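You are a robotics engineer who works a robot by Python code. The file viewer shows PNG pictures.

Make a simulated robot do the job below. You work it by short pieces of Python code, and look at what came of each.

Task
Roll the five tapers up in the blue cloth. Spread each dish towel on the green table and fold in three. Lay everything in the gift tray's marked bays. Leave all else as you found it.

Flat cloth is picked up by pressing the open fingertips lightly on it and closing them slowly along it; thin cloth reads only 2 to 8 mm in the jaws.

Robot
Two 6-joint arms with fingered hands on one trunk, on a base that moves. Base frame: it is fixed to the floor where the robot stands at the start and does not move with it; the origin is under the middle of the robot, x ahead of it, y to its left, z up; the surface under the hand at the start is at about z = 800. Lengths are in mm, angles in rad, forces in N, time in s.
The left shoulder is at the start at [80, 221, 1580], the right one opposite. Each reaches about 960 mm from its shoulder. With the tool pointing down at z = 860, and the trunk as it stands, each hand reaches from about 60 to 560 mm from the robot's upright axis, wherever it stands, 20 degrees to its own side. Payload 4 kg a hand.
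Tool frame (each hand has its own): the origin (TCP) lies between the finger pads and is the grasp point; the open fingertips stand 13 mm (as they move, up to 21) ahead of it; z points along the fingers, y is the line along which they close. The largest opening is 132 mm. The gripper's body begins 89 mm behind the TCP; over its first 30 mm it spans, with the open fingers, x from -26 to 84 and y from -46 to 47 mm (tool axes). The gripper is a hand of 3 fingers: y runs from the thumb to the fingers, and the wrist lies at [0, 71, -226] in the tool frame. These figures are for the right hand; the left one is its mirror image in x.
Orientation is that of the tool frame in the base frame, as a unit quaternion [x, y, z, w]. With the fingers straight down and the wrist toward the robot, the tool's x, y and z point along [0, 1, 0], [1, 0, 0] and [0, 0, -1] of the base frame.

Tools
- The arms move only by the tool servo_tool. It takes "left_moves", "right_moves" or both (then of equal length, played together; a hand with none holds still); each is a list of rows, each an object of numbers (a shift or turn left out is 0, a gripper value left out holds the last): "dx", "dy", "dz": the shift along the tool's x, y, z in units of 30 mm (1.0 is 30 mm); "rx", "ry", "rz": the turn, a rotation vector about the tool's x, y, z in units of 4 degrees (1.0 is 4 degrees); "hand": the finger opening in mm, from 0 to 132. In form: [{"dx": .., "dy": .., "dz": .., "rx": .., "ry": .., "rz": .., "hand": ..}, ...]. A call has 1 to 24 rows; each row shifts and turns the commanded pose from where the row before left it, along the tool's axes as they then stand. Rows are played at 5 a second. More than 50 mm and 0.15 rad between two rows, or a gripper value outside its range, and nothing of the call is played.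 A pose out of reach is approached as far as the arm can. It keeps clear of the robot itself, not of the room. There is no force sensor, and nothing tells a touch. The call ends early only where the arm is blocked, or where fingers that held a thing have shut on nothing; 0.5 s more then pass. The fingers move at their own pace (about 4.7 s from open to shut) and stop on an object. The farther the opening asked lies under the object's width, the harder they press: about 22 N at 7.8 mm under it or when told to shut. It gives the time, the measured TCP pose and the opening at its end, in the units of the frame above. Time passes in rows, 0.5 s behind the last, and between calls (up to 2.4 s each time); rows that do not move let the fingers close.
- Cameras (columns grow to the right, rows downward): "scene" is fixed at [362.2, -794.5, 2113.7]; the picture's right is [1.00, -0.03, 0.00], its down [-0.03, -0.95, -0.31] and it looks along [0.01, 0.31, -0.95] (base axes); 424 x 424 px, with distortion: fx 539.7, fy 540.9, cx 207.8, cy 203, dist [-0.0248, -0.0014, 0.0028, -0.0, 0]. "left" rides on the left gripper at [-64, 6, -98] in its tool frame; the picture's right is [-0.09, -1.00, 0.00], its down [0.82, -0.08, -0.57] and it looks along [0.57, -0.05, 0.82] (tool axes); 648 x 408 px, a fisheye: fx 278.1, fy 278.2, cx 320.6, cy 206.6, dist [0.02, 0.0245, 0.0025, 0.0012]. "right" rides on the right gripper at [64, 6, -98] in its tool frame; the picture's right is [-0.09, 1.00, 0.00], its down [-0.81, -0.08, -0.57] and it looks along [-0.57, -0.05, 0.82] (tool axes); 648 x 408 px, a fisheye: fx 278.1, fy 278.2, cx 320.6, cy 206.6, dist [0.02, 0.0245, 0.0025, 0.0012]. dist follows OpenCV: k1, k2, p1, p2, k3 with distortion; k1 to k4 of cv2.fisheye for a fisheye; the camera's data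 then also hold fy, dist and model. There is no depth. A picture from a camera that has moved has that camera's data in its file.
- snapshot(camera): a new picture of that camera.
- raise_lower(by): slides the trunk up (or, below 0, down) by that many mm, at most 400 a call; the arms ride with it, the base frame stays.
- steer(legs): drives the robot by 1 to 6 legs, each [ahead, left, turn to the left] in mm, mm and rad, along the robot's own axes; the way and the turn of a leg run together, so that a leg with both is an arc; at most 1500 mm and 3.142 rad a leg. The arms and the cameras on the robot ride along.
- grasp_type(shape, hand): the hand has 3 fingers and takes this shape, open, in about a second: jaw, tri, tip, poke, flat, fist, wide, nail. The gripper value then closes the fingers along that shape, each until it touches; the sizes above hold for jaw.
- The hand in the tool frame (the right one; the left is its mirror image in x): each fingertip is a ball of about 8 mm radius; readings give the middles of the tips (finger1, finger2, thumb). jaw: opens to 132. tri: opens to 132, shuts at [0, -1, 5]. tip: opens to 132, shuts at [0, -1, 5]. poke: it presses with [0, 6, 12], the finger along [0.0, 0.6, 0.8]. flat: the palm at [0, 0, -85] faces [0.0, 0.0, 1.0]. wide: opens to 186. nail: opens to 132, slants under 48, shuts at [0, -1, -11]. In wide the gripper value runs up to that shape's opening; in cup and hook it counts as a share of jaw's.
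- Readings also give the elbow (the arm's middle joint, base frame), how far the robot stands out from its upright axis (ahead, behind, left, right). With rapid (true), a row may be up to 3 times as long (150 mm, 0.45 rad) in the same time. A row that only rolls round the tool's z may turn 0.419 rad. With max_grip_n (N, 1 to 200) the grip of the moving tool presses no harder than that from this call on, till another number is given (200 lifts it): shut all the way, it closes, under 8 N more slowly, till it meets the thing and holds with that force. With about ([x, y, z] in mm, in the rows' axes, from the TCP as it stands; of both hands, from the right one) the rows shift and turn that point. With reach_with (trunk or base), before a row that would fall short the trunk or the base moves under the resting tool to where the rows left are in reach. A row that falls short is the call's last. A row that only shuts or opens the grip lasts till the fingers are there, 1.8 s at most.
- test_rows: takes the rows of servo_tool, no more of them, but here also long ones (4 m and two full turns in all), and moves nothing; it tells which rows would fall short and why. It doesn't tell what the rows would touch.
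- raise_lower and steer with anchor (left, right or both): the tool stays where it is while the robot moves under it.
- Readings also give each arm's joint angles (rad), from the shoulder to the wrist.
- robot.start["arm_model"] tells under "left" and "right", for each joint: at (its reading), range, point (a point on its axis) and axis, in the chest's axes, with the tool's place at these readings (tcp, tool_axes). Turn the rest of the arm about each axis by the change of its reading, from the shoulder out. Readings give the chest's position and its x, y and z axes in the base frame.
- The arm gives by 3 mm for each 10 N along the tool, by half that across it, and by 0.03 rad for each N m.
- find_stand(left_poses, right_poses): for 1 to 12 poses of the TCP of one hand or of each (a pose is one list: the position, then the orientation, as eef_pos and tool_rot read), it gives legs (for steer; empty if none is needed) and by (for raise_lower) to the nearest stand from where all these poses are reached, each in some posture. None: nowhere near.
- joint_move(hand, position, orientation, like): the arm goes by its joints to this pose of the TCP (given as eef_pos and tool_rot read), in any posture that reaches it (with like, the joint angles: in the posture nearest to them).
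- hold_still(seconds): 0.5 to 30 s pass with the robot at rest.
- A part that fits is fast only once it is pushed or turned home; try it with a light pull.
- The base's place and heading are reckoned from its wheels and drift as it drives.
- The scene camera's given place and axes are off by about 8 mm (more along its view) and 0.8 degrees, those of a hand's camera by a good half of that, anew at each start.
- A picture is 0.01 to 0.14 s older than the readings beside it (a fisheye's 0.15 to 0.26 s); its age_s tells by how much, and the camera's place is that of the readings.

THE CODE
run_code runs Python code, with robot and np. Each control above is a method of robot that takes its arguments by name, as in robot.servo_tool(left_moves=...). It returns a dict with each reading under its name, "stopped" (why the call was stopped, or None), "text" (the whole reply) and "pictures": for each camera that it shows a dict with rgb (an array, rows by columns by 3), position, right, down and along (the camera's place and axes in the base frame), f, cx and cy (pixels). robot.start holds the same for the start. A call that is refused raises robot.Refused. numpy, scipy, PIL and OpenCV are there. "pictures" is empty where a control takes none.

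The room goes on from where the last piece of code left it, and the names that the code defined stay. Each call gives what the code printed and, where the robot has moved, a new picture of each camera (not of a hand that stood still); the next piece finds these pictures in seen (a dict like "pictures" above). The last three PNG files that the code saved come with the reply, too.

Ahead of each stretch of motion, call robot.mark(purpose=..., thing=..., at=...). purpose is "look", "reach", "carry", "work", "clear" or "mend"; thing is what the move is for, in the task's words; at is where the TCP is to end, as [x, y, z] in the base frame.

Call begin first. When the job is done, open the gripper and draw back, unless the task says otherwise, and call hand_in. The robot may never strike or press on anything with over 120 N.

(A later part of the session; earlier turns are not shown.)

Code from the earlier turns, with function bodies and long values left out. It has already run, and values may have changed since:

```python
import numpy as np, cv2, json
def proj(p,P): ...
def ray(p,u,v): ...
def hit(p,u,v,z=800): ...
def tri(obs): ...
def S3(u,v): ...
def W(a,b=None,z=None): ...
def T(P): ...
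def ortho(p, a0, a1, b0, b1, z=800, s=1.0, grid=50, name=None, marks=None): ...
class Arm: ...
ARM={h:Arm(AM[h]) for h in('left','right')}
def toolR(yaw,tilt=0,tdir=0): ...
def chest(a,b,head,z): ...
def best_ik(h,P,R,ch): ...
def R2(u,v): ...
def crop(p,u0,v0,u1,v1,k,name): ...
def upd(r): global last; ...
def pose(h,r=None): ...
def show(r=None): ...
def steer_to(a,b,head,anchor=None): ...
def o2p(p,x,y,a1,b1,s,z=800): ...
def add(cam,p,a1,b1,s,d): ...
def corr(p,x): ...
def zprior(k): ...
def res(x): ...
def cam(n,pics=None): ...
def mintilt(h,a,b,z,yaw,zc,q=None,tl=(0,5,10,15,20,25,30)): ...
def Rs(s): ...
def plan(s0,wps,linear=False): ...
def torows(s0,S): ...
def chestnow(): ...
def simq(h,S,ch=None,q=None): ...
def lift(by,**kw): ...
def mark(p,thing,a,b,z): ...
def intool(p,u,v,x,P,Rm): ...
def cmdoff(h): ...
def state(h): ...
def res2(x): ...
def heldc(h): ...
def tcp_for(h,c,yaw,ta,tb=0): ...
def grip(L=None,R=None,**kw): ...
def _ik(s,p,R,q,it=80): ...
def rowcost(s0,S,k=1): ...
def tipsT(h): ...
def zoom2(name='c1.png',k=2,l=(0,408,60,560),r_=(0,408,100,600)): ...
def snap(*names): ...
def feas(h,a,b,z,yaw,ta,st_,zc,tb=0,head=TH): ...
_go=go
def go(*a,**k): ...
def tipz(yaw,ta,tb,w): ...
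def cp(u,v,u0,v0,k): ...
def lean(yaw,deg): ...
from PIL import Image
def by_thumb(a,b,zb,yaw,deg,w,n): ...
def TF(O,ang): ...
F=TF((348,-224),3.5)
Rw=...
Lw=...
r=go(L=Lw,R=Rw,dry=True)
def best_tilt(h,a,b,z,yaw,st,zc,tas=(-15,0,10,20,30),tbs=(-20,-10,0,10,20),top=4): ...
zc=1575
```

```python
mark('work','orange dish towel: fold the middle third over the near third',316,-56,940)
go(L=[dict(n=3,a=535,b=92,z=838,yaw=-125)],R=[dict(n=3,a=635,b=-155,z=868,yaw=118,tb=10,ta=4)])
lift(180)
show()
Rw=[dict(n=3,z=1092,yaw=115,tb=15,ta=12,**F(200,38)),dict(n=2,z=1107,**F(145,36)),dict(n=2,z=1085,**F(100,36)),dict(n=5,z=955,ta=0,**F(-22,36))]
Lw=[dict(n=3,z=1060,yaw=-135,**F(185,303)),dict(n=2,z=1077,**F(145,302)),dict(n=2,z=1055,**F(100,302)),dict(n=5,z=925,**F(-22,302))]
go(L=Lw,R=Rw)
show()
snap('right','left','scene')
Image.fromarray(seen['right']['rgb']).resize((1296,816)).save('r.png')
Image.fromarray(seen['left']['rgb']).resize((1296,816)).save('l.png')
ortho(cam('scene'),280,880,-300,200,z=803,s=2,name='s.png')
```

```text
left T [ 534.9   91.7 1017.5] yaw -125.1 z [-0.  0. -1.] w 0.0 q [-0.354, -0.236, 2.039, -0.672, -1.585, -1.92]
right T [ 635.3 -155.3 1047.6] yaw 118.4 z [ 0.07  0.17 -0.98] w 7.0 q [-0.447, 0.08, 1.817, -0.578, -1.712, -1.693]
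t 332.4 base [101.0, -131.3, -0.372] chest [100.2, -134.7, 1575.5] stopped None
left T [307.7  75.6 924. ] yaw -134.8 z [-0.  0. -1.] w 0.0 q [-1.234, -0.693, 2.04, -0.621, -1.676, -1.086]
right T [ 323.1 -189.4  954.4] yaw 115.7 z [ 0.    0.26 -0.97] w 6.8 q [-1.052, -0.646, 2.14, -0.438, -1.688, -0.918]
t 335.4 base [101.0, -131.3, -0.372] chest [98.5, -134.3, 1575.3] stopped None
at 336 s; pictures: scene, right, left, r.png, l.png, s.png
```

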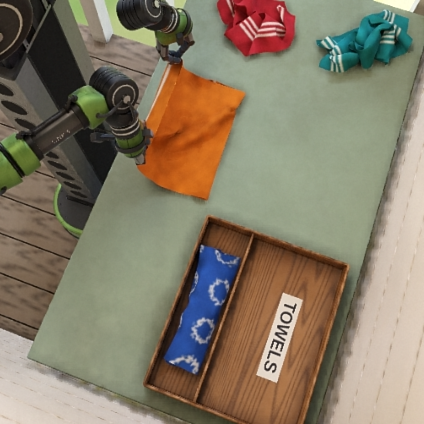

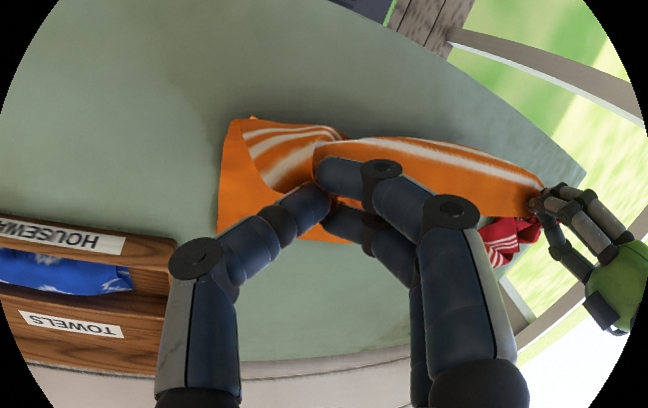

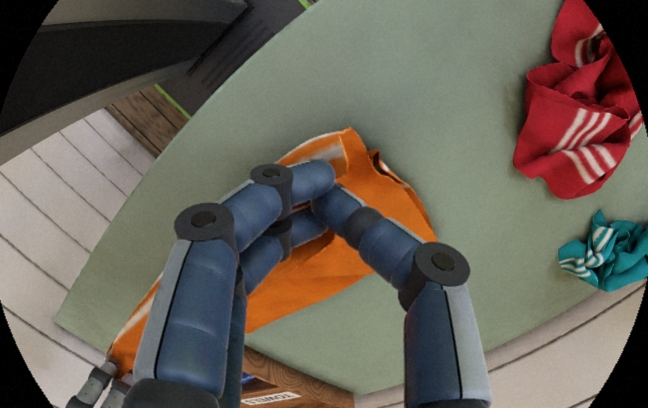

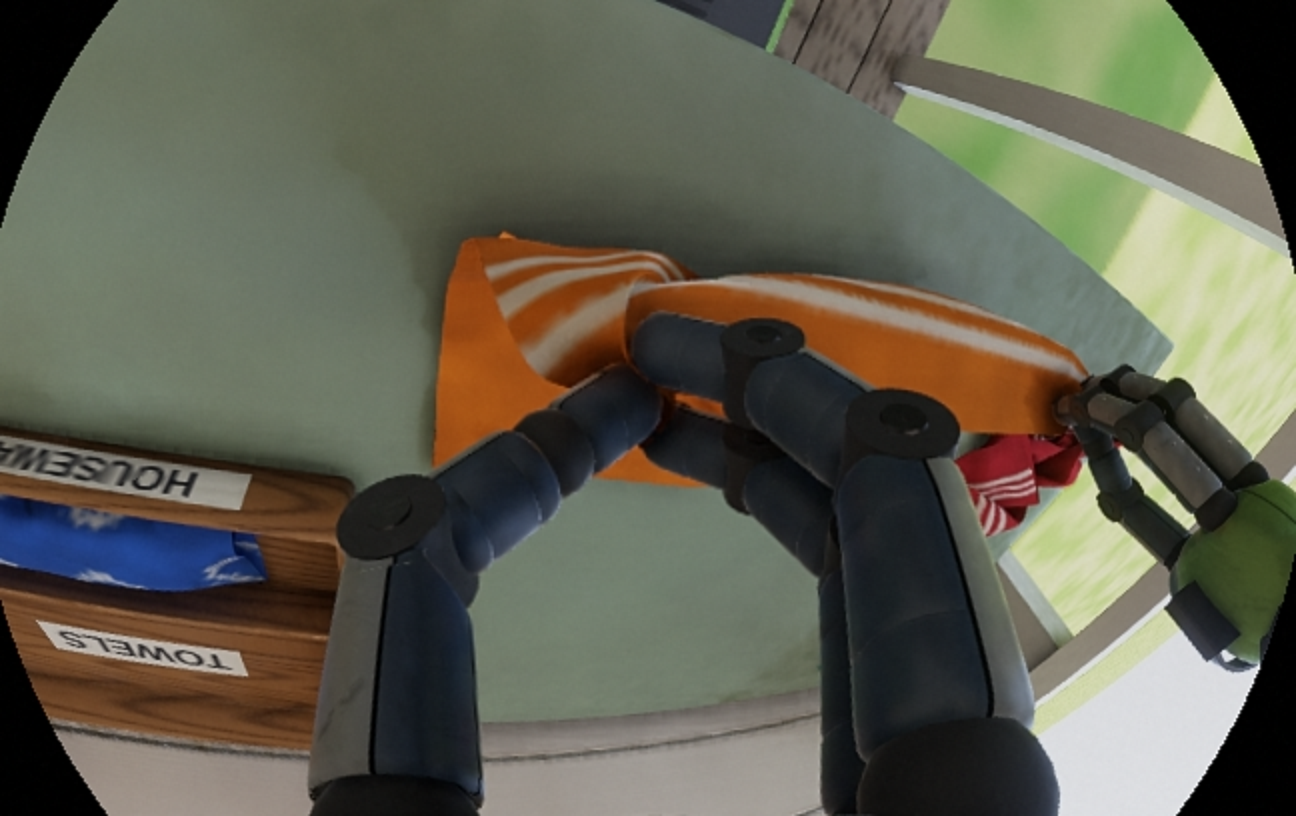

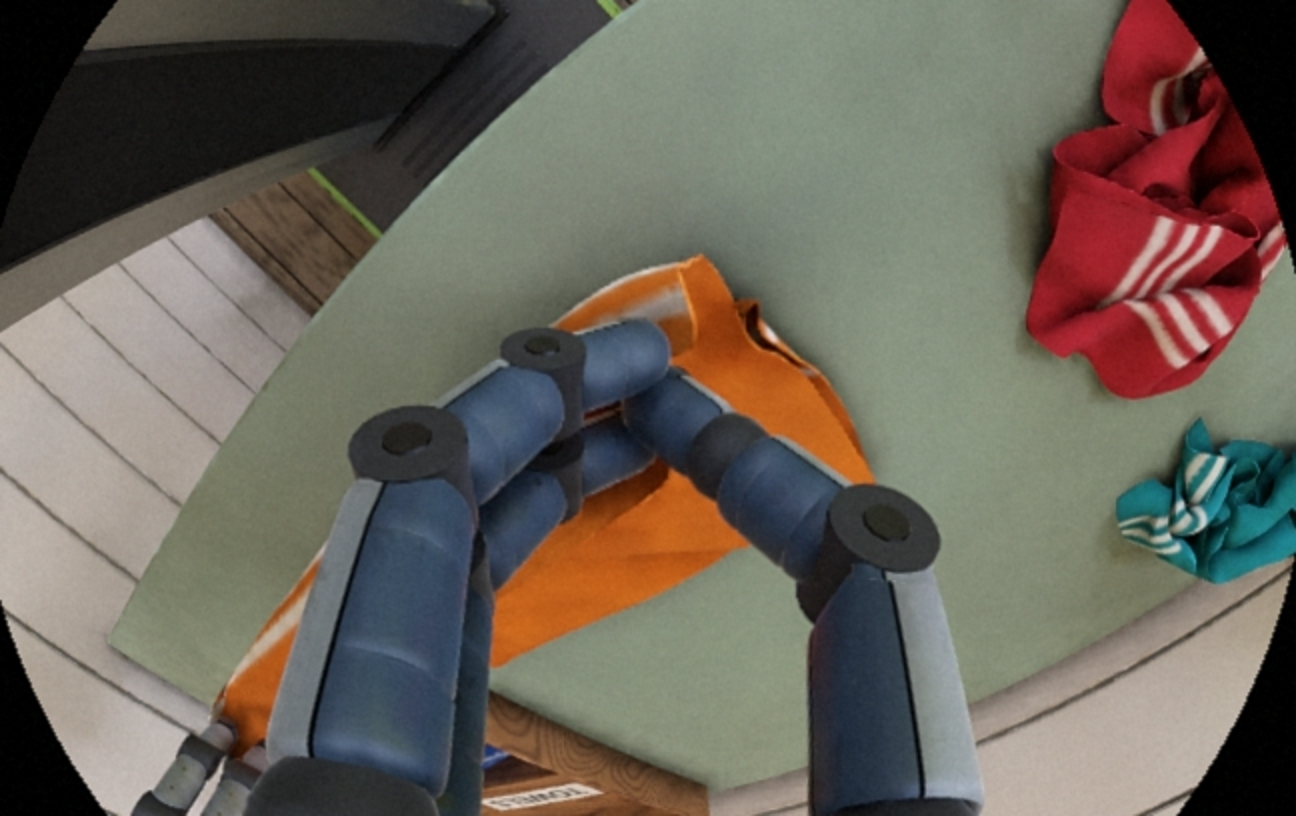

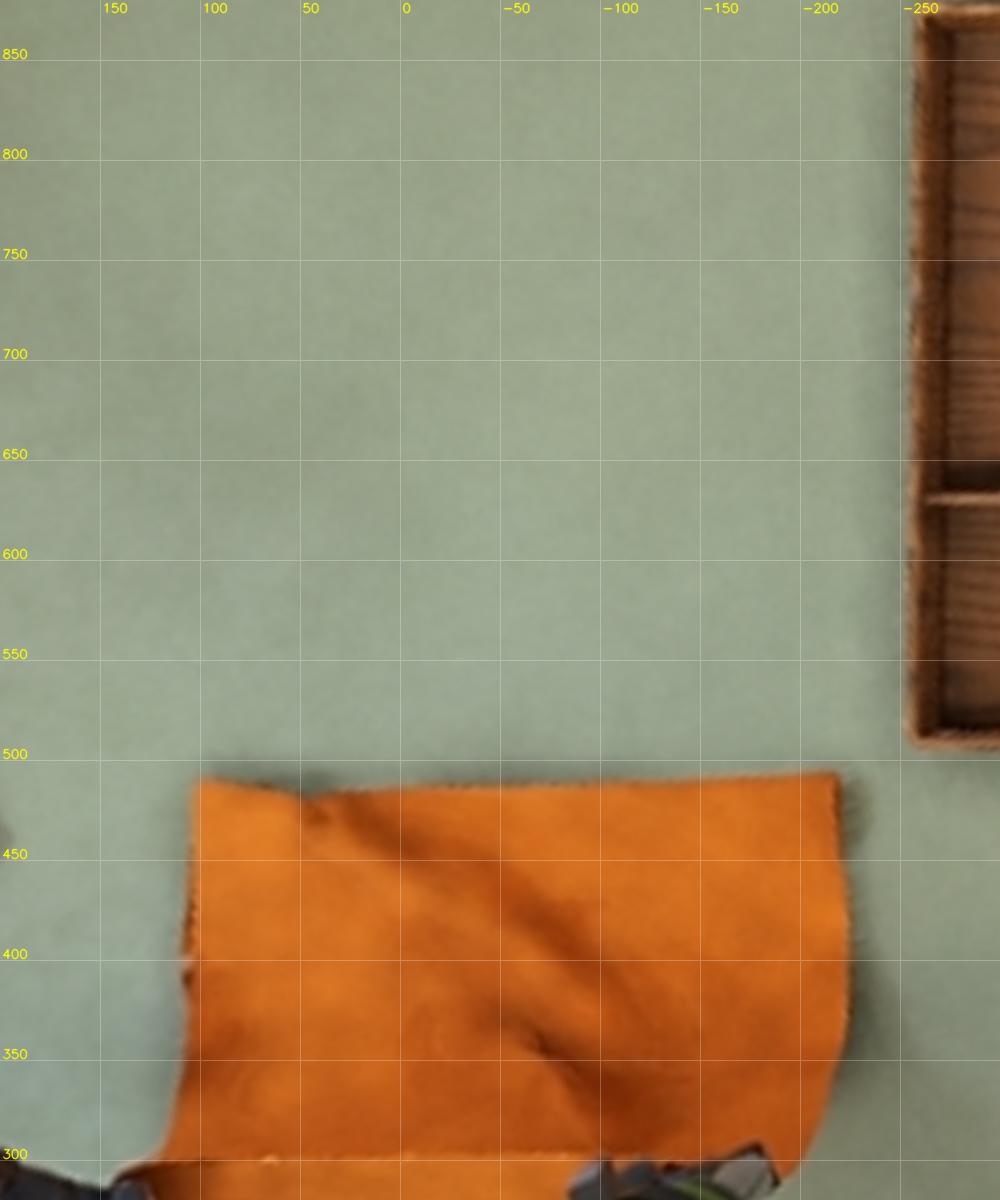

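```python
mark('work','orange dish towel: lay the last third on top',470,-52,828)
Rw=[dict(n=2,a=362,b=-187,z=952,yaw=112,tb=14),dict(n=2,a=420,b=-186,z=918,yaw=106,tb=12),dict(n=2,a=462,b=-185,z=870,yaw=102,tb=10),dict(n=3,a=486,b=-185,z=829,yaw=100)]
Lw=[dict(n=2,a=347,b=79,z=926),dict(n=2,a=400,b=81,z=893),dict(n=2,a=436,b=82,z=855),dict(n=3,a=455,b=82,z=828)]
go(L=Lw,R=Rw)
show()
snap('right','left','scene')
Image.fromarray(seen['right']['rgb']).resize((1296,816)).save('r.png')
Image.fromarray(seen['left']['rgb']).resize((1296,816)).save('l.png')
ortho(cam('scene'),280,600,-300,200,z=808,s=2.5,name='s.png')
```

```text
left T [455.   82.2 828. ] yaw -134.8 z [-0.  0. -1.] w 0.0 q [-0.504, -0.356, 1.564, -0.757, -1.121, -1.543]
right T [ 486.4 -184.9  828.8] yaw 100.4 z [ 0.    0.18 -0.98] w 6.5 q [-0.541, -0.161, 1.436, -0.497, -1.468, -1.089]
t 337.9 base [101.0, -131.3, -0.372] chest [99.6, -134.6, 1575.3] stopped None
at 338 s; pictures: scene, right, left, r.png, l.png, s.png
```

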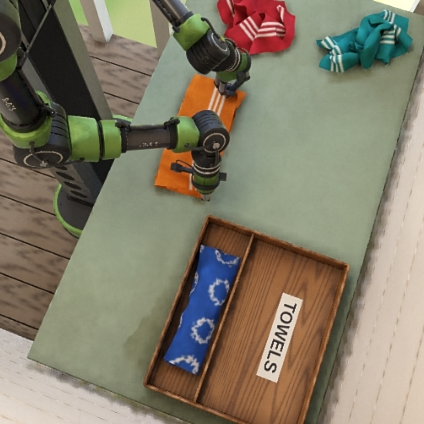

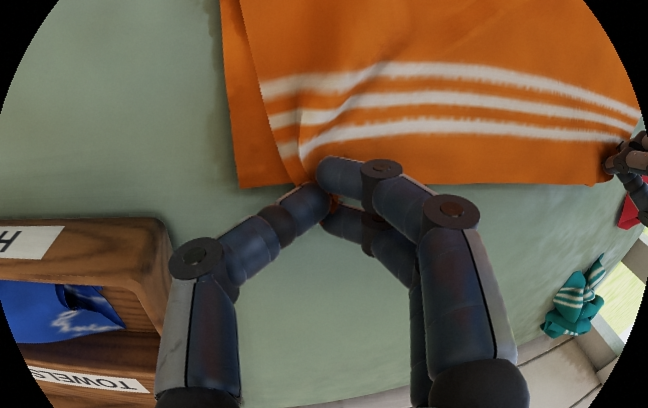

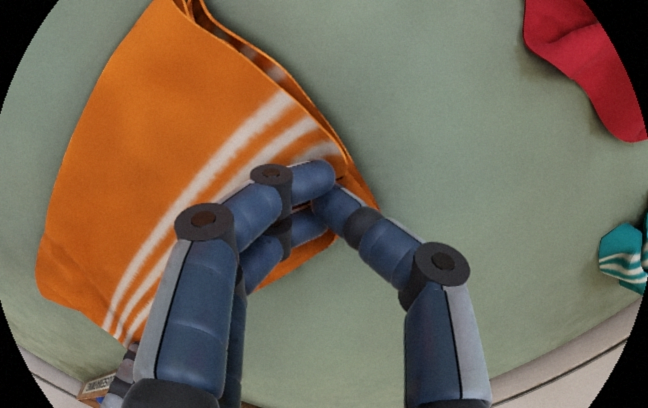

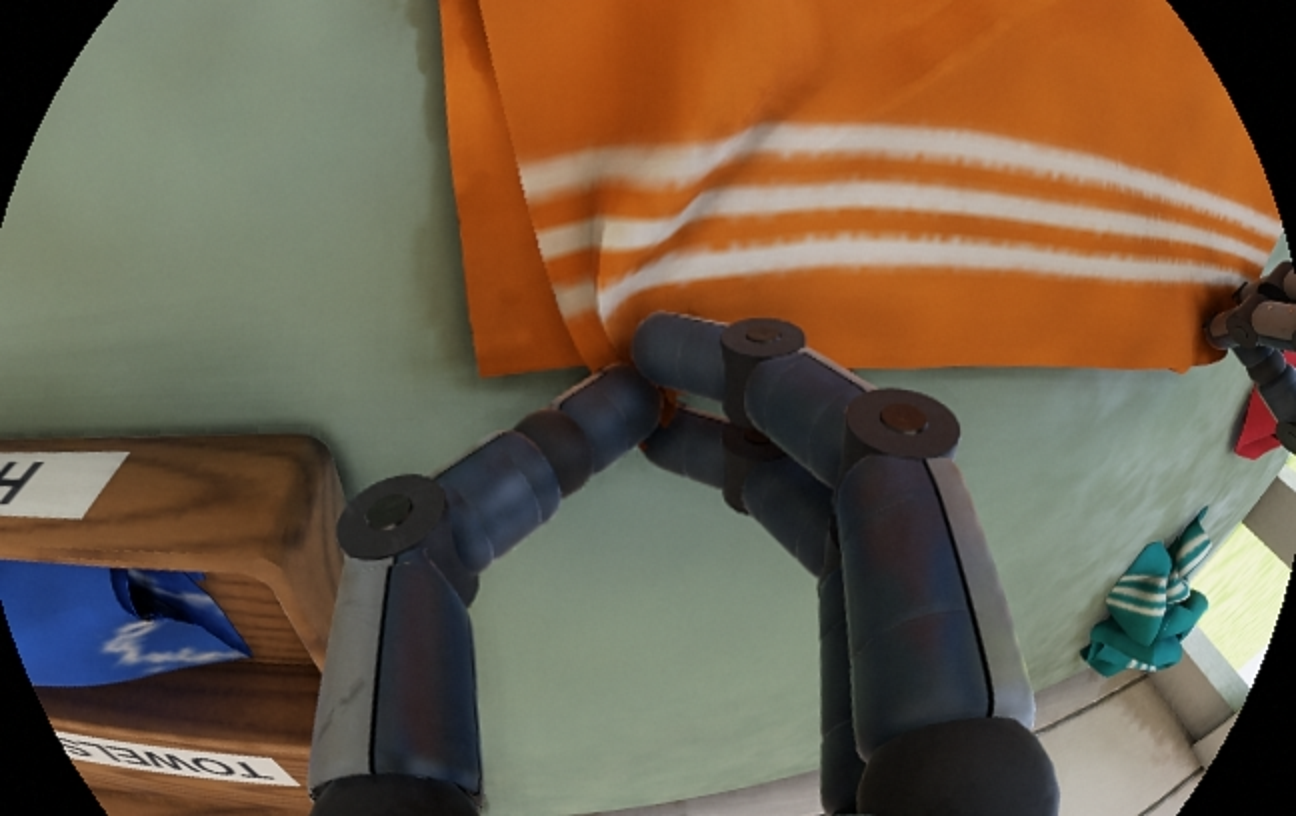

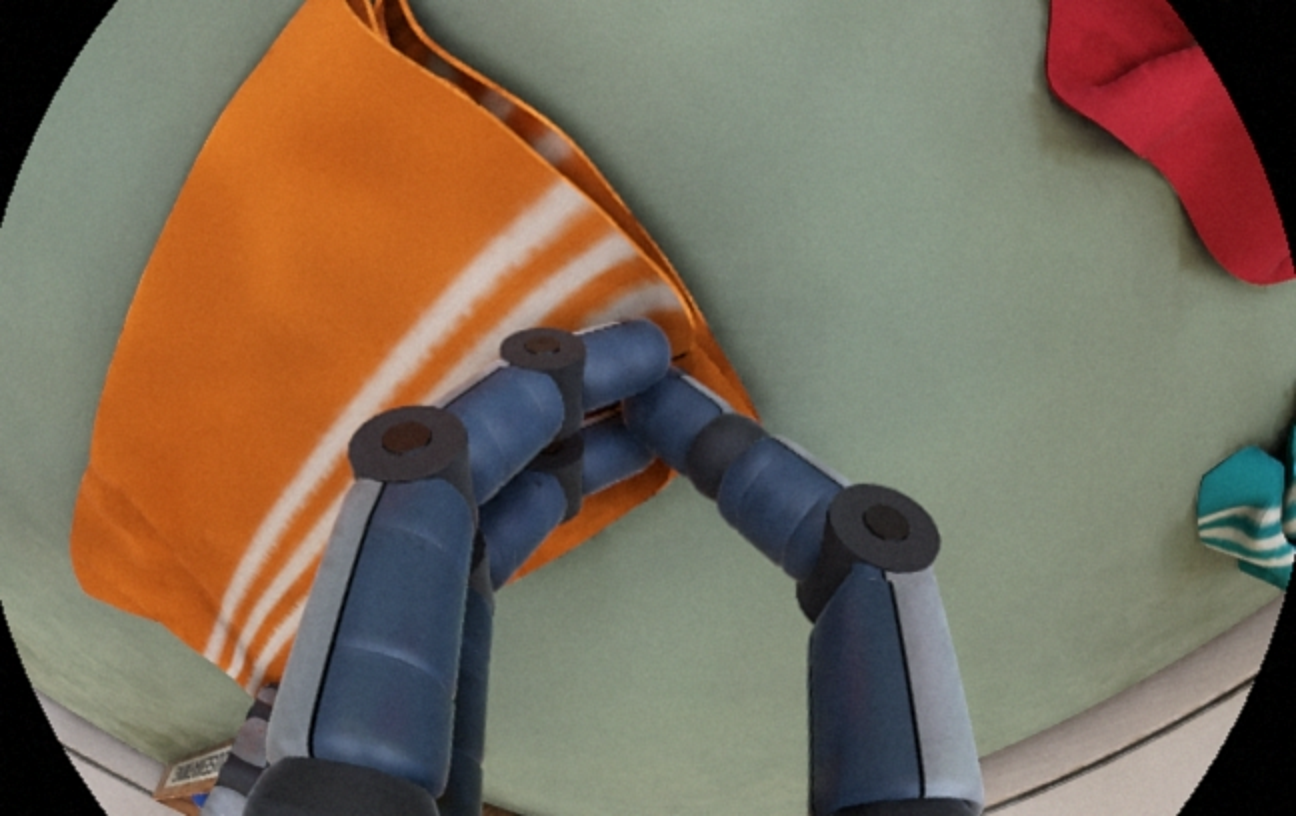

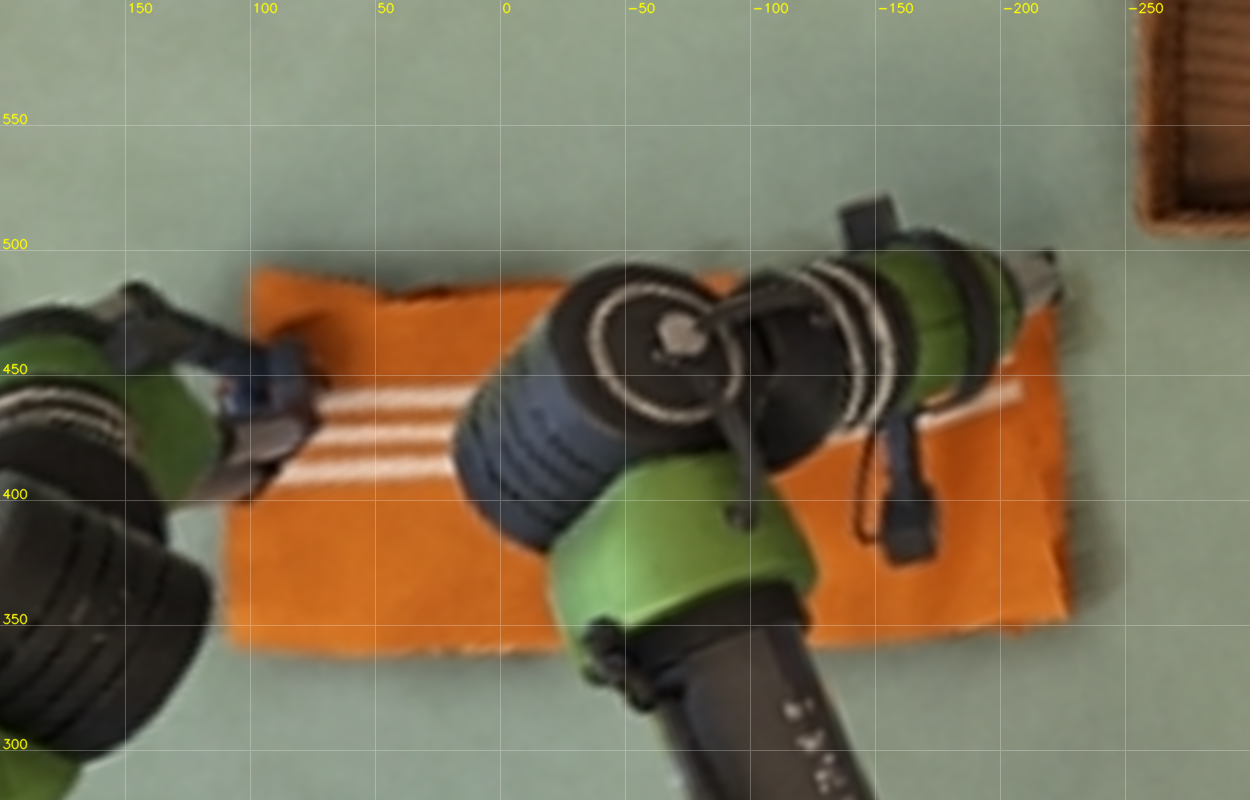

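```python
for stB in (-330,-385):
  for zc in (1575,1500,1420):
    for ta in (10,20):
        print(stB,zc,ta,feas('left',808,-345,826,-170,ta,(142,stB),zc),feas('right',808,-612,826,160,ta,(142,stB),zc))
mark('clear','orange dish towel: let the hem go',470,-52,860)
go(L=[dict(n=2,a=463,z=822),dict(n=4,h=22),dict(n=4,a=470,b=78,z=862,yaw=-150,h=43)],R=[dict(n=2,a=485,b=-188,z=823),dict(n=4,h=26),dict(n=4,a=480,b=-190,z=862,yaw=125,tb=4,h=43)])
show()
snap('right','left','scene')
ortho(cam('right'),330,560,-270,-60,z=808,s=4,name='r.png')
ortho(cam('left'),330,560,-50,160,z=808,s=4,name='l.png')
ortho(cam('scene'),280,600,-300,200,z=808,s=2.5,name='s.png')
```

```text
-330 1575 10 None None
-330 1575 20 None [ 0.09  0.46  0.43 -2.27 -0.19 -0.63]
-330 1500 10 [-0.48  0.59  0.55 -0.93 -0.59 -1.82] [ 0.08  0.33  0.98 -0.35 -0.49 -2.61]
-330 1500 20 [-0.52  0.49  0.66 -1.24 -0.58 -1.53] [ 0.09  0.24  1.04 -0.51 -0.3  -2.42]
-330 1420 10 [-0.48  0.46  1.03 -0.65 -0.84 -2.19] [ 0.08  0.27  1.31 -0.24 -0.74 -2.75]
-330 1420 20 [-0.52  0.37  1.11 -0.87 -0.75 -1.99] [ 0.09  0.18  1.37 -0.28 -0.55 -2.67]
-385 1575 10 None None
-385 1575 20 None [-0.04  0.45  0.46 -1.95 -0.27 -0.89]
-385 1500 10 [-0.39  0.47  0.77 -0.78 -0.59 -2.05] [-0.03  0.33  0.99 -0.5  -0.54 -2.41]
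-385 1500 20 [-0.42  0.38  0.84 -1.11 -0.52 -1.73] [-0.04  0.24  1.05 -0.75 -0.38 -2.14]
-385 1420 10 [-0.39  0.38  1.15 -0.56 -0.82 -2.33] [-0.03  0.27  1.31 -0.35 -0.78 -2.59]
-385 1420 20 [-0.42  0.29  1.22 -0.77 -0.7  -2.13] [-0.04  0.18  1.38 -0.46 -0.59 -2.46]
left T [469.6  78.2 861.5] yaw -150.0 z [-0.    0.01 -1.  ] w 41.6 q [-0.456, -0.398, 1.698, -0.695, -0.99, -1.869]
right T [ 479.9 -190.2  861.9] yaw 124.9 z [ 0.    0.07 -1.  ] w 42.1 q [-0.634, -0.25, 1.602, -0.656, -1.381, -1.386]
t 341.3 base [101.0, -131.3, -0.372] chest [99.4, -134.6, 1575.2] stopped None
at 341 s; pictures: scene, right, left, r.png, l.png, s.png
```

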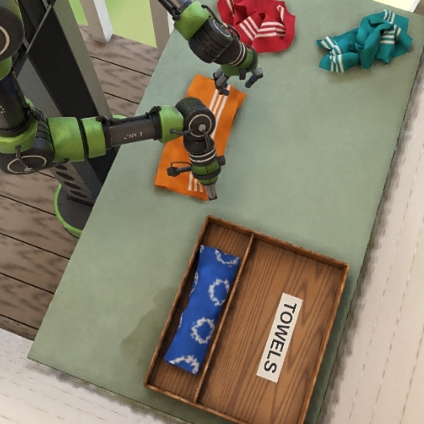

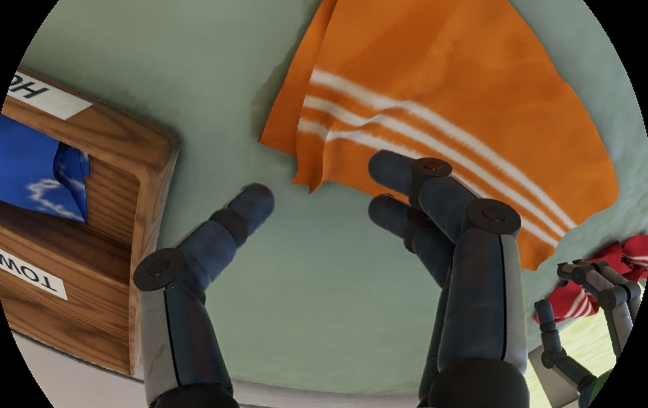

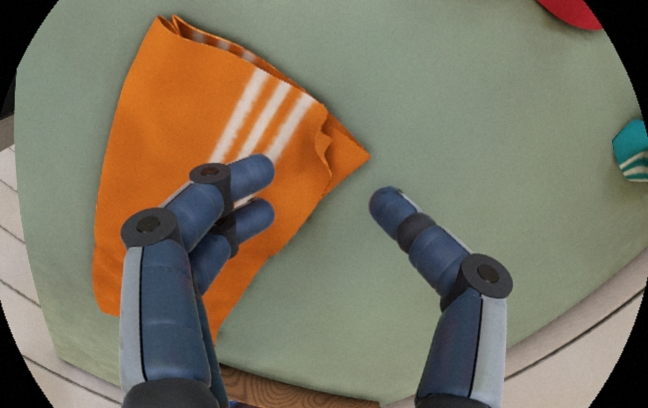

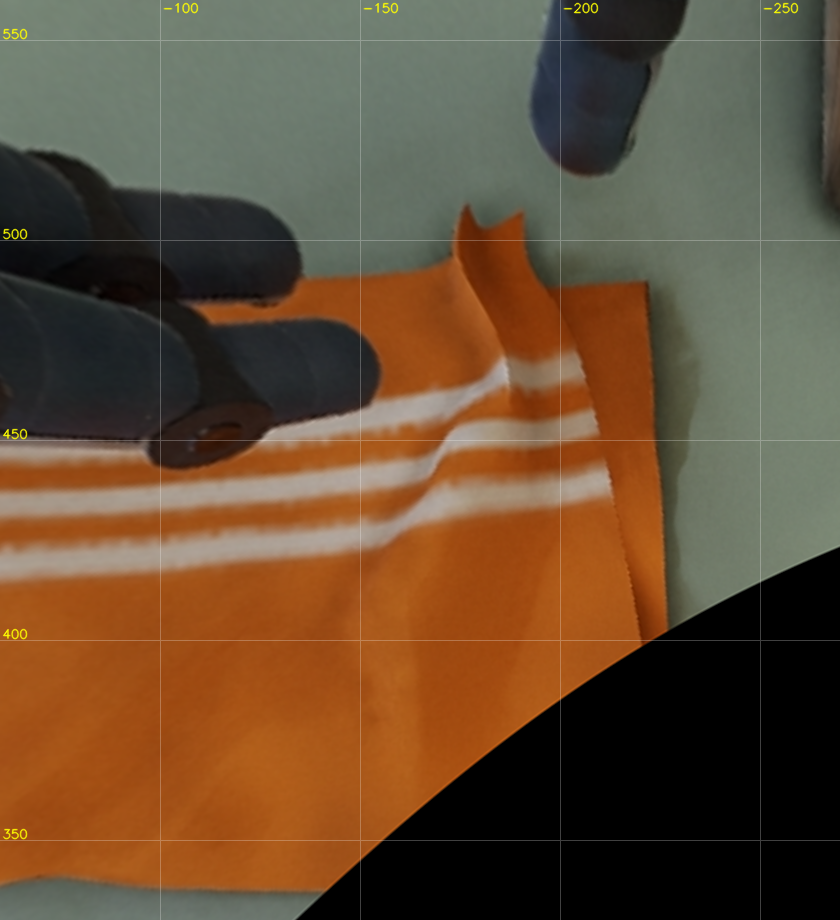

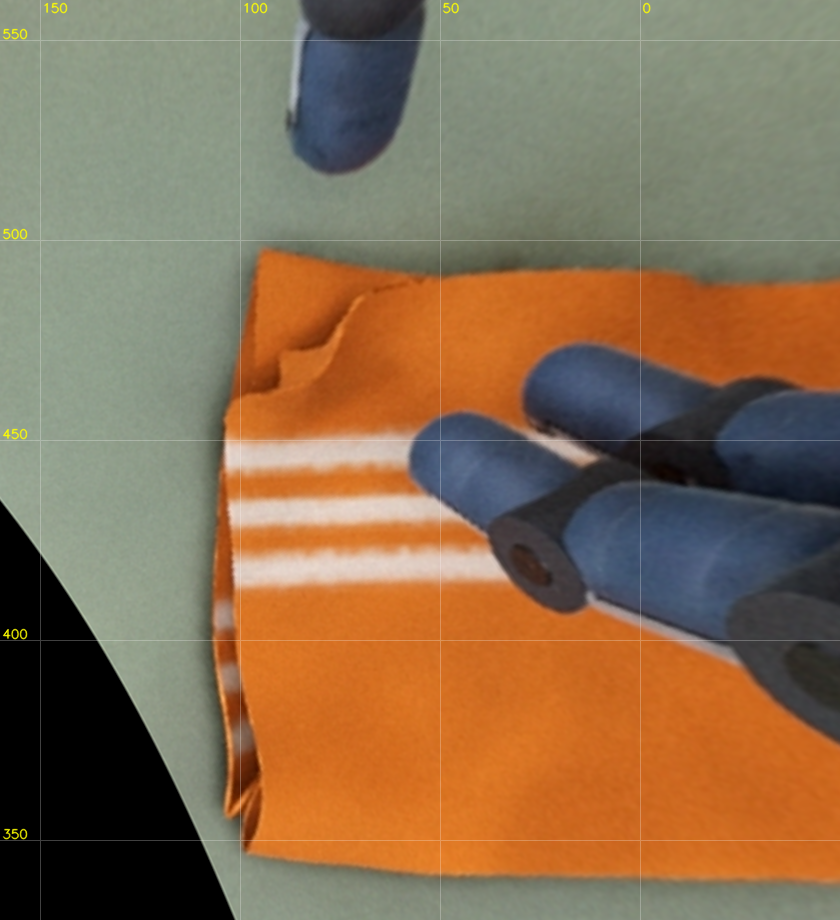

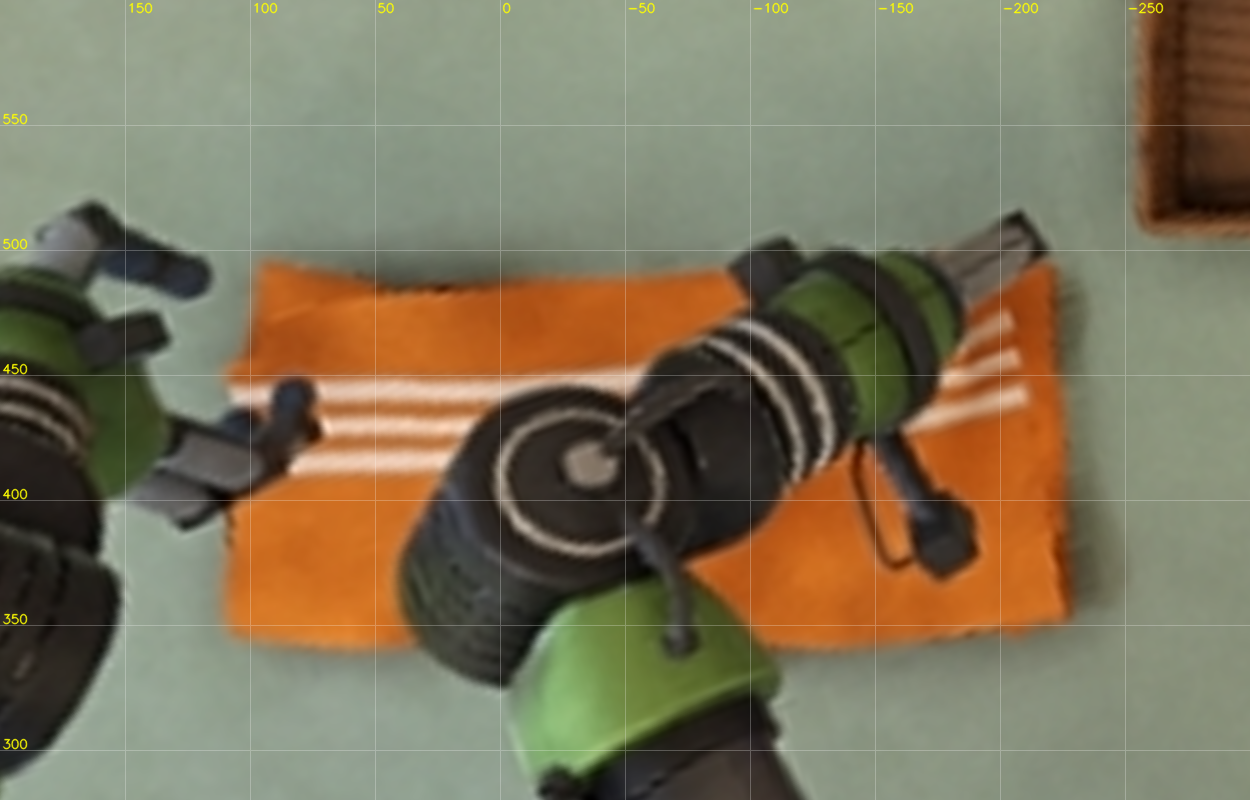

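```python
def shifted(wp,d,n,h,dz=0):
    w=dict(wp);w['n']=n;w['h']=h;w['a']+=d*np.cos(np.radians(w['yaw']));w['b']+=d*np.sin(np.radians(w['yaw']));w['z']+=dz;return w
mark('work','orange dish towel: smooth the corner',455,-190,824)
go(R=[by_thumb(473,-197,822,135,12,43,3),by_thumb(473,-197,805.5,135,12,43,2),by_thumb(470,-216,804.5,135,12,43,3),by_thumb(485,-212,825,145,8,43,2)],
   L=[by_thumb(503,76,835,-170,4.5,43,10)])
mark('reach','folded orange dish towel',472,-59,815)
pR=by_thumb(500,-198,800,160,4.5,43,3);pL=by_thumb(503,74,800,-170,4.5,43,3)
go(R=[by_thumb(503,-199,820,160,4.5,43,3),pR],L=[by_thumb(504,75,820,-170,4.5,43,3),pL])
print(cmdoff('left'),cmdoff('right'));print(tipsT('left'),tipsT('right'))
snap('right','left');p1=np.hstack([seen[c]['rgb'][80:300,180:460] for c in('left','right')])
go(R=[shifted(pR,15,7,12,-1)],L=[shifted(pL,15,7,12,-1)])
print(cmdoff('left'),cmdoff('right'));show()
snap('right','left');p2=np.hstack([seen[c]['rgb'][80:300,180:460] for c in('left','right')])
Image.fromarray(np.vstack([p1,p2])).resize((1400,1100),Image.LANCZOS).save('r.png')
```

```text
[-0.03676843  0.39743104 -1.98869286] [ 0.00182268  0.48919531 -1.92256485]
[[443.48563675  74.97008794 813.7841104 ]
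 [447.4021733   51.49123589 813.17235221]
 [502.65676055  74.49966233 810.00961598]] [[ 441.47236535 -190.02988265  813.8363706 ]
 [ 450.20988612 -167.0325766   812.59554605]
 [ 500.76234221 -197.6616907   810.3357779 ]]
[ 0.17551281  0.68741771 -1.45125504] [ 0.07321483 -0.2928998  -1.47661196]
left T [459.   66.  815.3] yaw -170.0 z [-0.08 -0.01 -1.  ] w 8.3 q [-0.391, -0.367, 1.546, -0.503, -0.7, -2.272]
right T [ 458.1 -182.9  814.7] yaw 159.9 z [-0.08  0.03 -1.  ] w 7.3 q [-0.651, -0.284, 1.485, -0.646, -0.944, -1.815]
t 347.8 base [101.0, -131.3, -0.372] chest [98.6, -134.5, 1575.4] stopped None
at 348 s; pictures: scene, right, left, r.png
```

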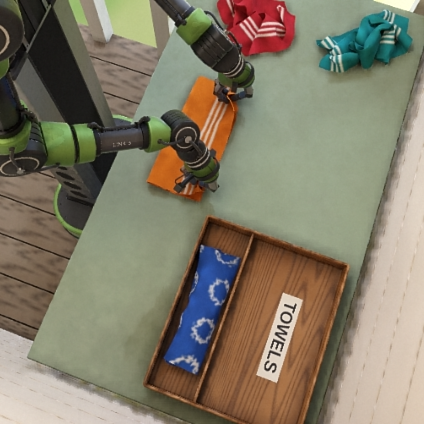

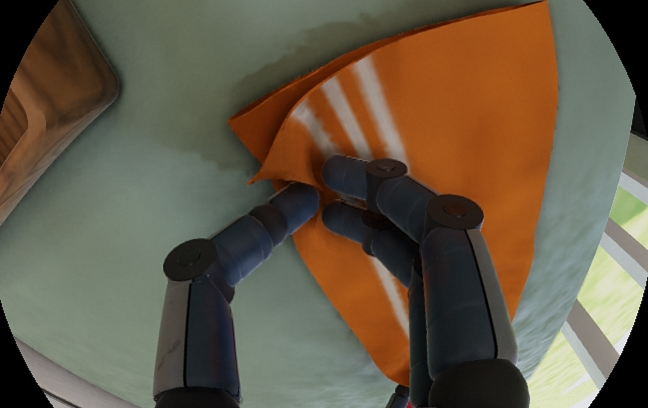

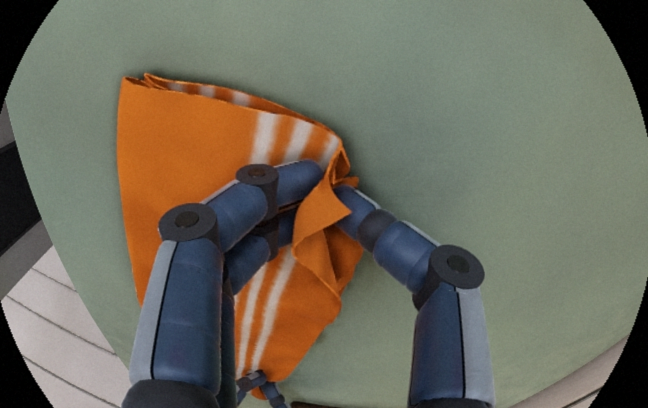

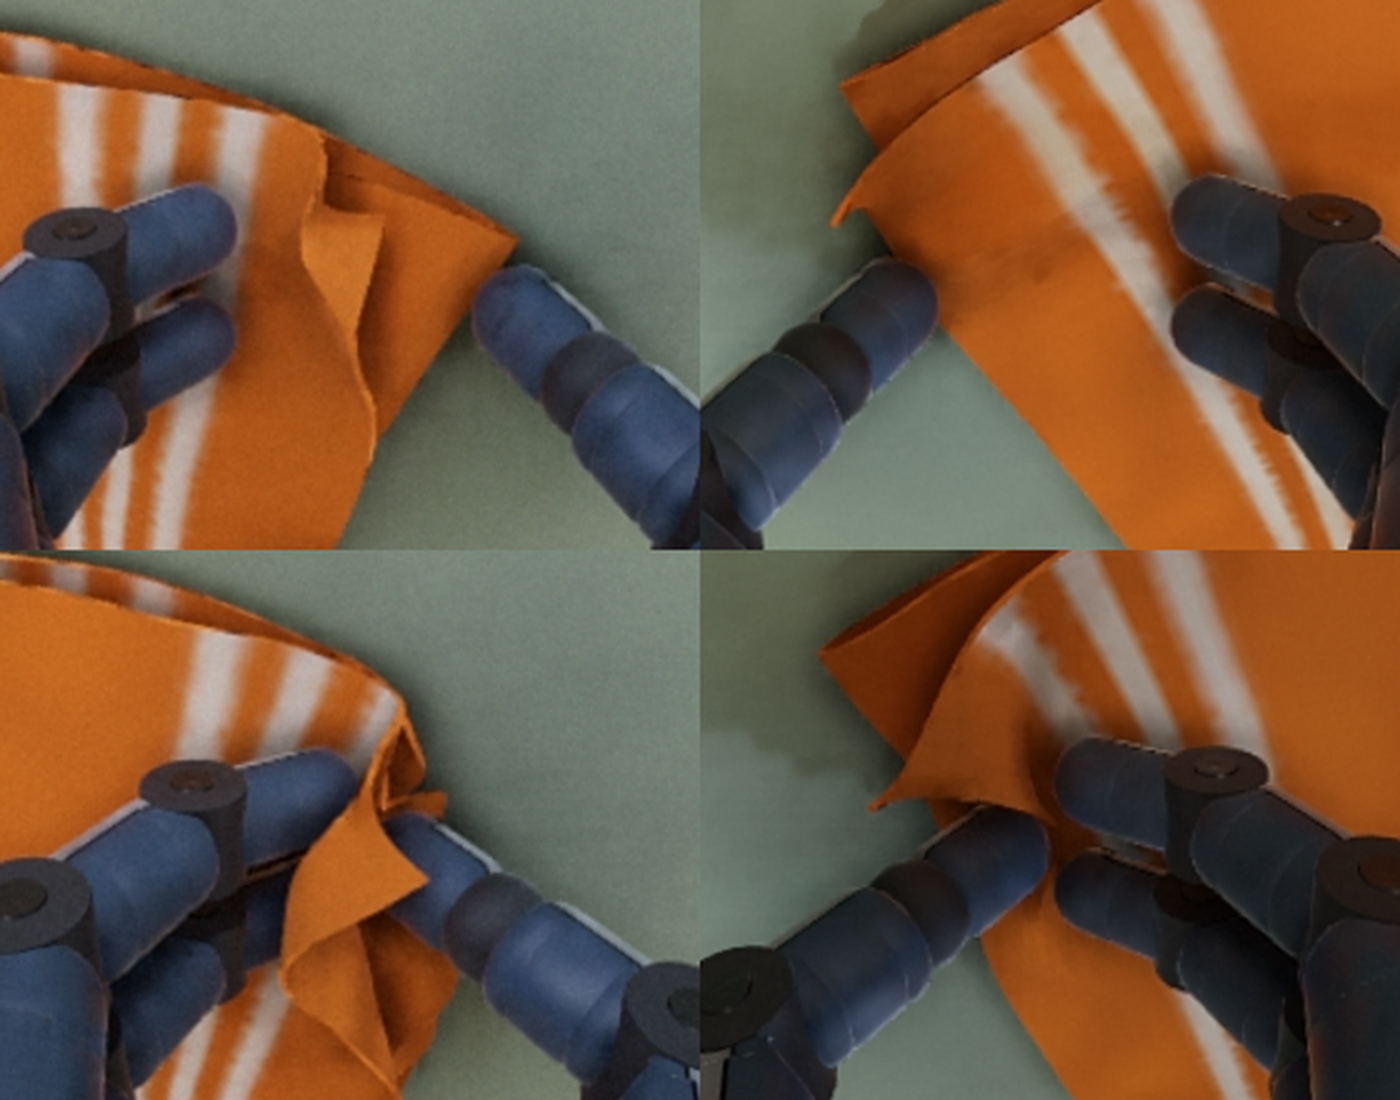

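```python
mark('mend','folded orange dish towel: right bite again',462,-190,845)
go(R=[dict(n=2,z=828,h=16),dict(n=5,a=464,b=-190,z=846,h=46)],L=[dict(n=7,h=0)])
show();print(tipsT('left'))
snap('right','left','scene')
ortho(cam('right'),330,560,-270,-60,z=806,s=4,name='r.png')
Image.fromarray(seen['left']['rgb'][80:300,180:460]).resize((1120,880),Image.LANCZOS).save('l.png')
ortho(cam('scene'),280,600,-300,200,z=808,s=2.5,name='s.png')
```

```text
left T [458.9  65.9 814.7] yaw -170.0 z [-0.08 -0.01 -1.  ] w 6.2 q [-0.393, -0.367, 1.543, -0.503, -0.702, -2.272]
right T [ 463.4 -189.8  846. ] yaw 160.1 z [-0.08  0.03 -1.  ] w 46.3 q [-0.613, -0.321, 1.613, -0.6, -1.0, -1.916]
t 349.7 base [101.0, -131.3, -0.372] chest [98.8, -134.6, 1575.3] stopped None
[[450.66845415  76.90552888 811.52316364]
 [454.97632073  52.58289219 811.8419588 ]
 [466.24830194  66.44121125 812.60316348]]
at 350 s; pictures: scene, right, r.png, l.png, s.png
```

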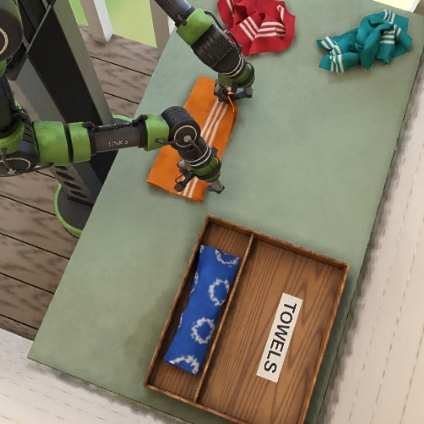

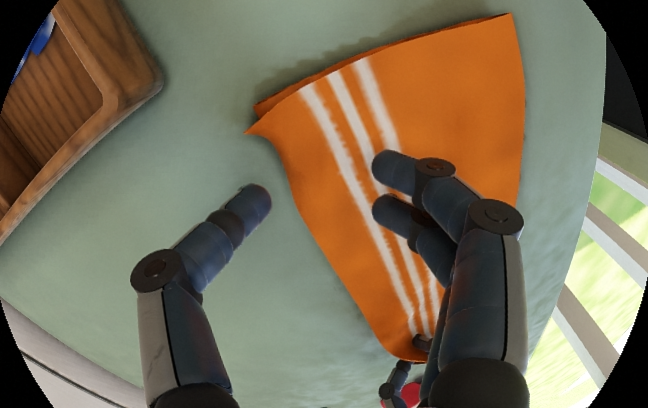

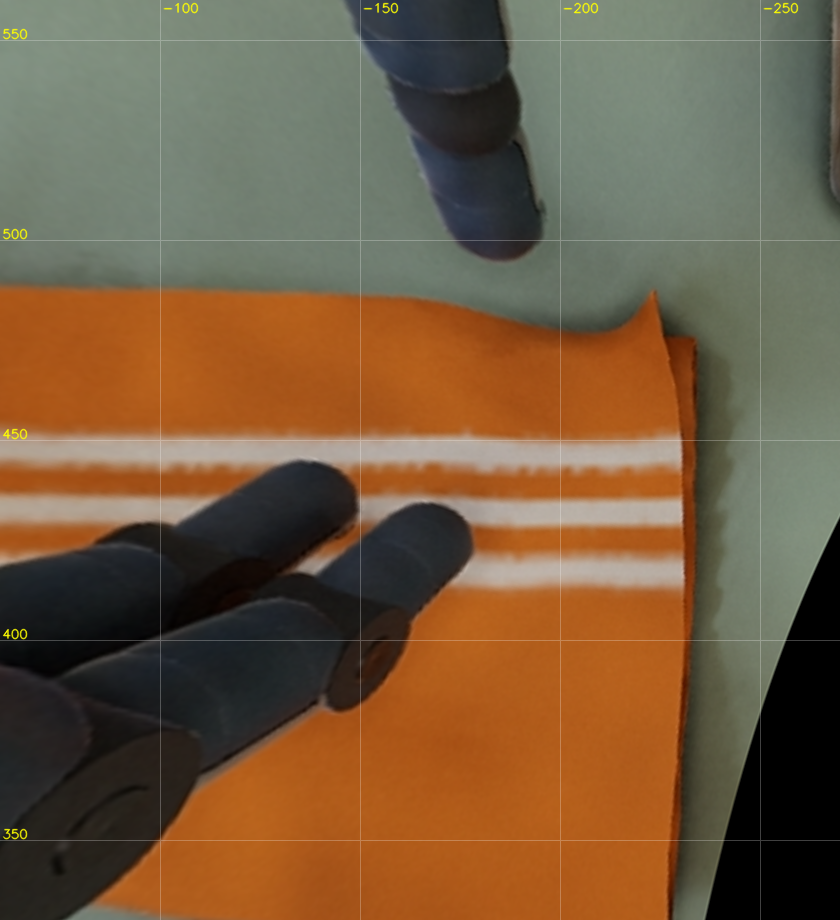

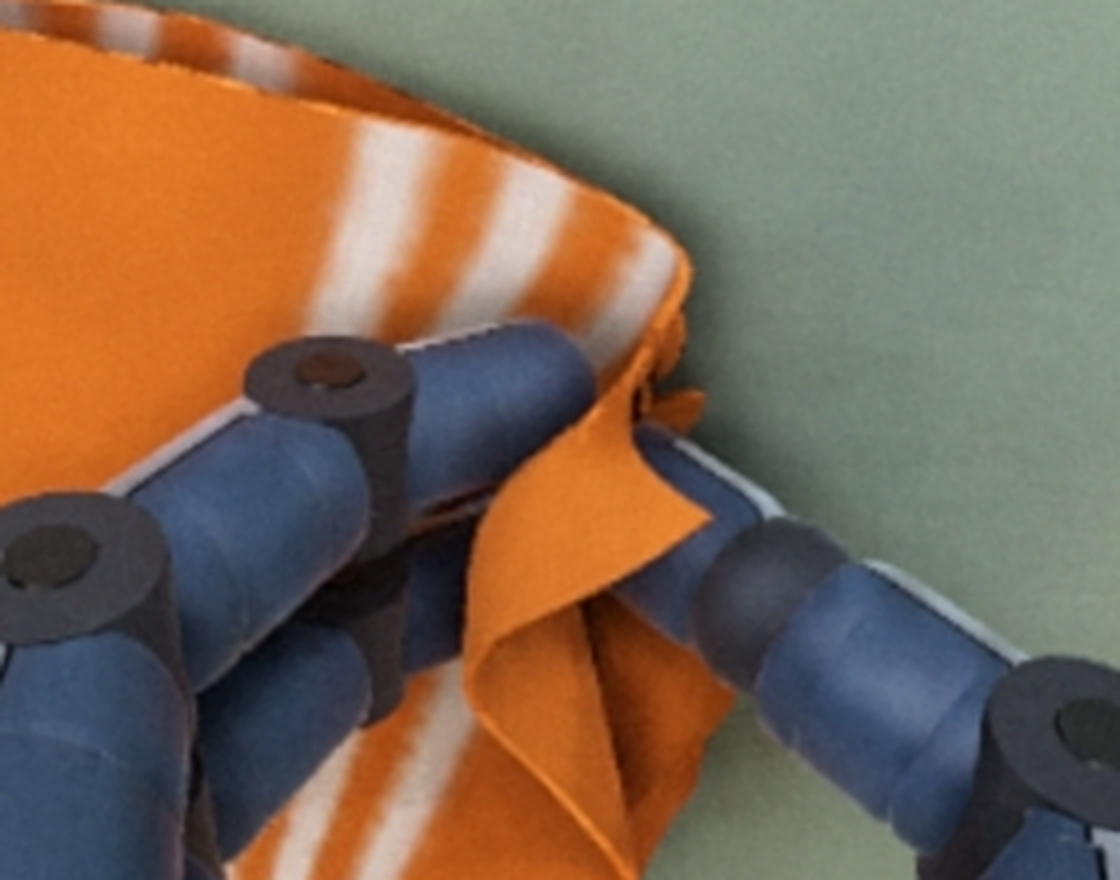

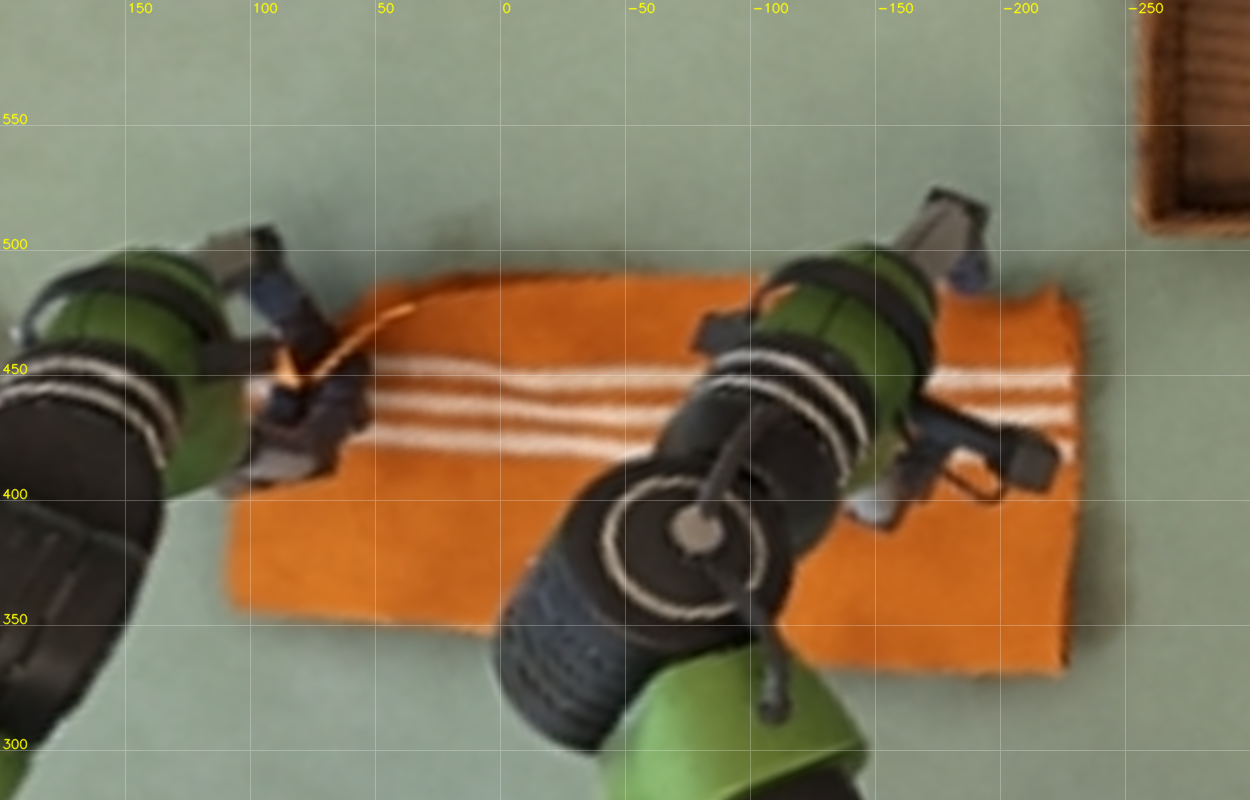

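```python
mark('mend','folded orange dish towel: right bite again',452,-194,813)
pR=by_thumb(489,-204,798.2,166,2.2,58,3)
go(R=[by_thumb(490,-204,815,166,2.2,58,3),pR])
print(cmdoff('right'),tipsT('right'))
snap('right');p1=seen['right']['rgb'][60:300,160:480]
go(R=[shifted(pR,0,10,20,-.5)])
print(cmdoff('right'),tipsT('right'));show()
snap('right');p2=seen['right']['rgb'][60:300,160:480]
Image.fromarray(np.hstack([p1,p2])).resize((1600,600),Image.LANCZOS).save('r.png')
```

```text
[ 0.42491863  0.61298195 -3.76177052] [[ 414.38471677 -197.93675087  810.9063254 ]
 [ 419.91185487 -174.27034296  811.95125641]
 [ 490.32188194 -204.93802879  810.42772977]]
[ 0.12371498  0.0457778  -2.52921404] [[ 440.13077028 -203.75233446  812.06132386]
 [ 445.16882587 -180.1751194   809.68163363]
 [ 465.63776744 -198.66186447  810.84468463]]
left T [458.7  65.9 814.7] yaw -170.0 z [-0.08 -0.01 -1.  ] w 6.0 q [-0.393, -0.367, 1.543, -0.503, -0.702, -2.271]
right T [ 453.4 -194.4  814.1] yaw 166.3 z [-0.04  0.01 -1.  ] w 14.3 q [-0.639, -0.332, 1.51, -0.677, -0.848, -1.887]
t 354.2 base [101.0, -131.3, -0.372] chest [98.4, -134.4, 1575.3] stopped None
at 354 s; pictures: scene, right, r.png
```

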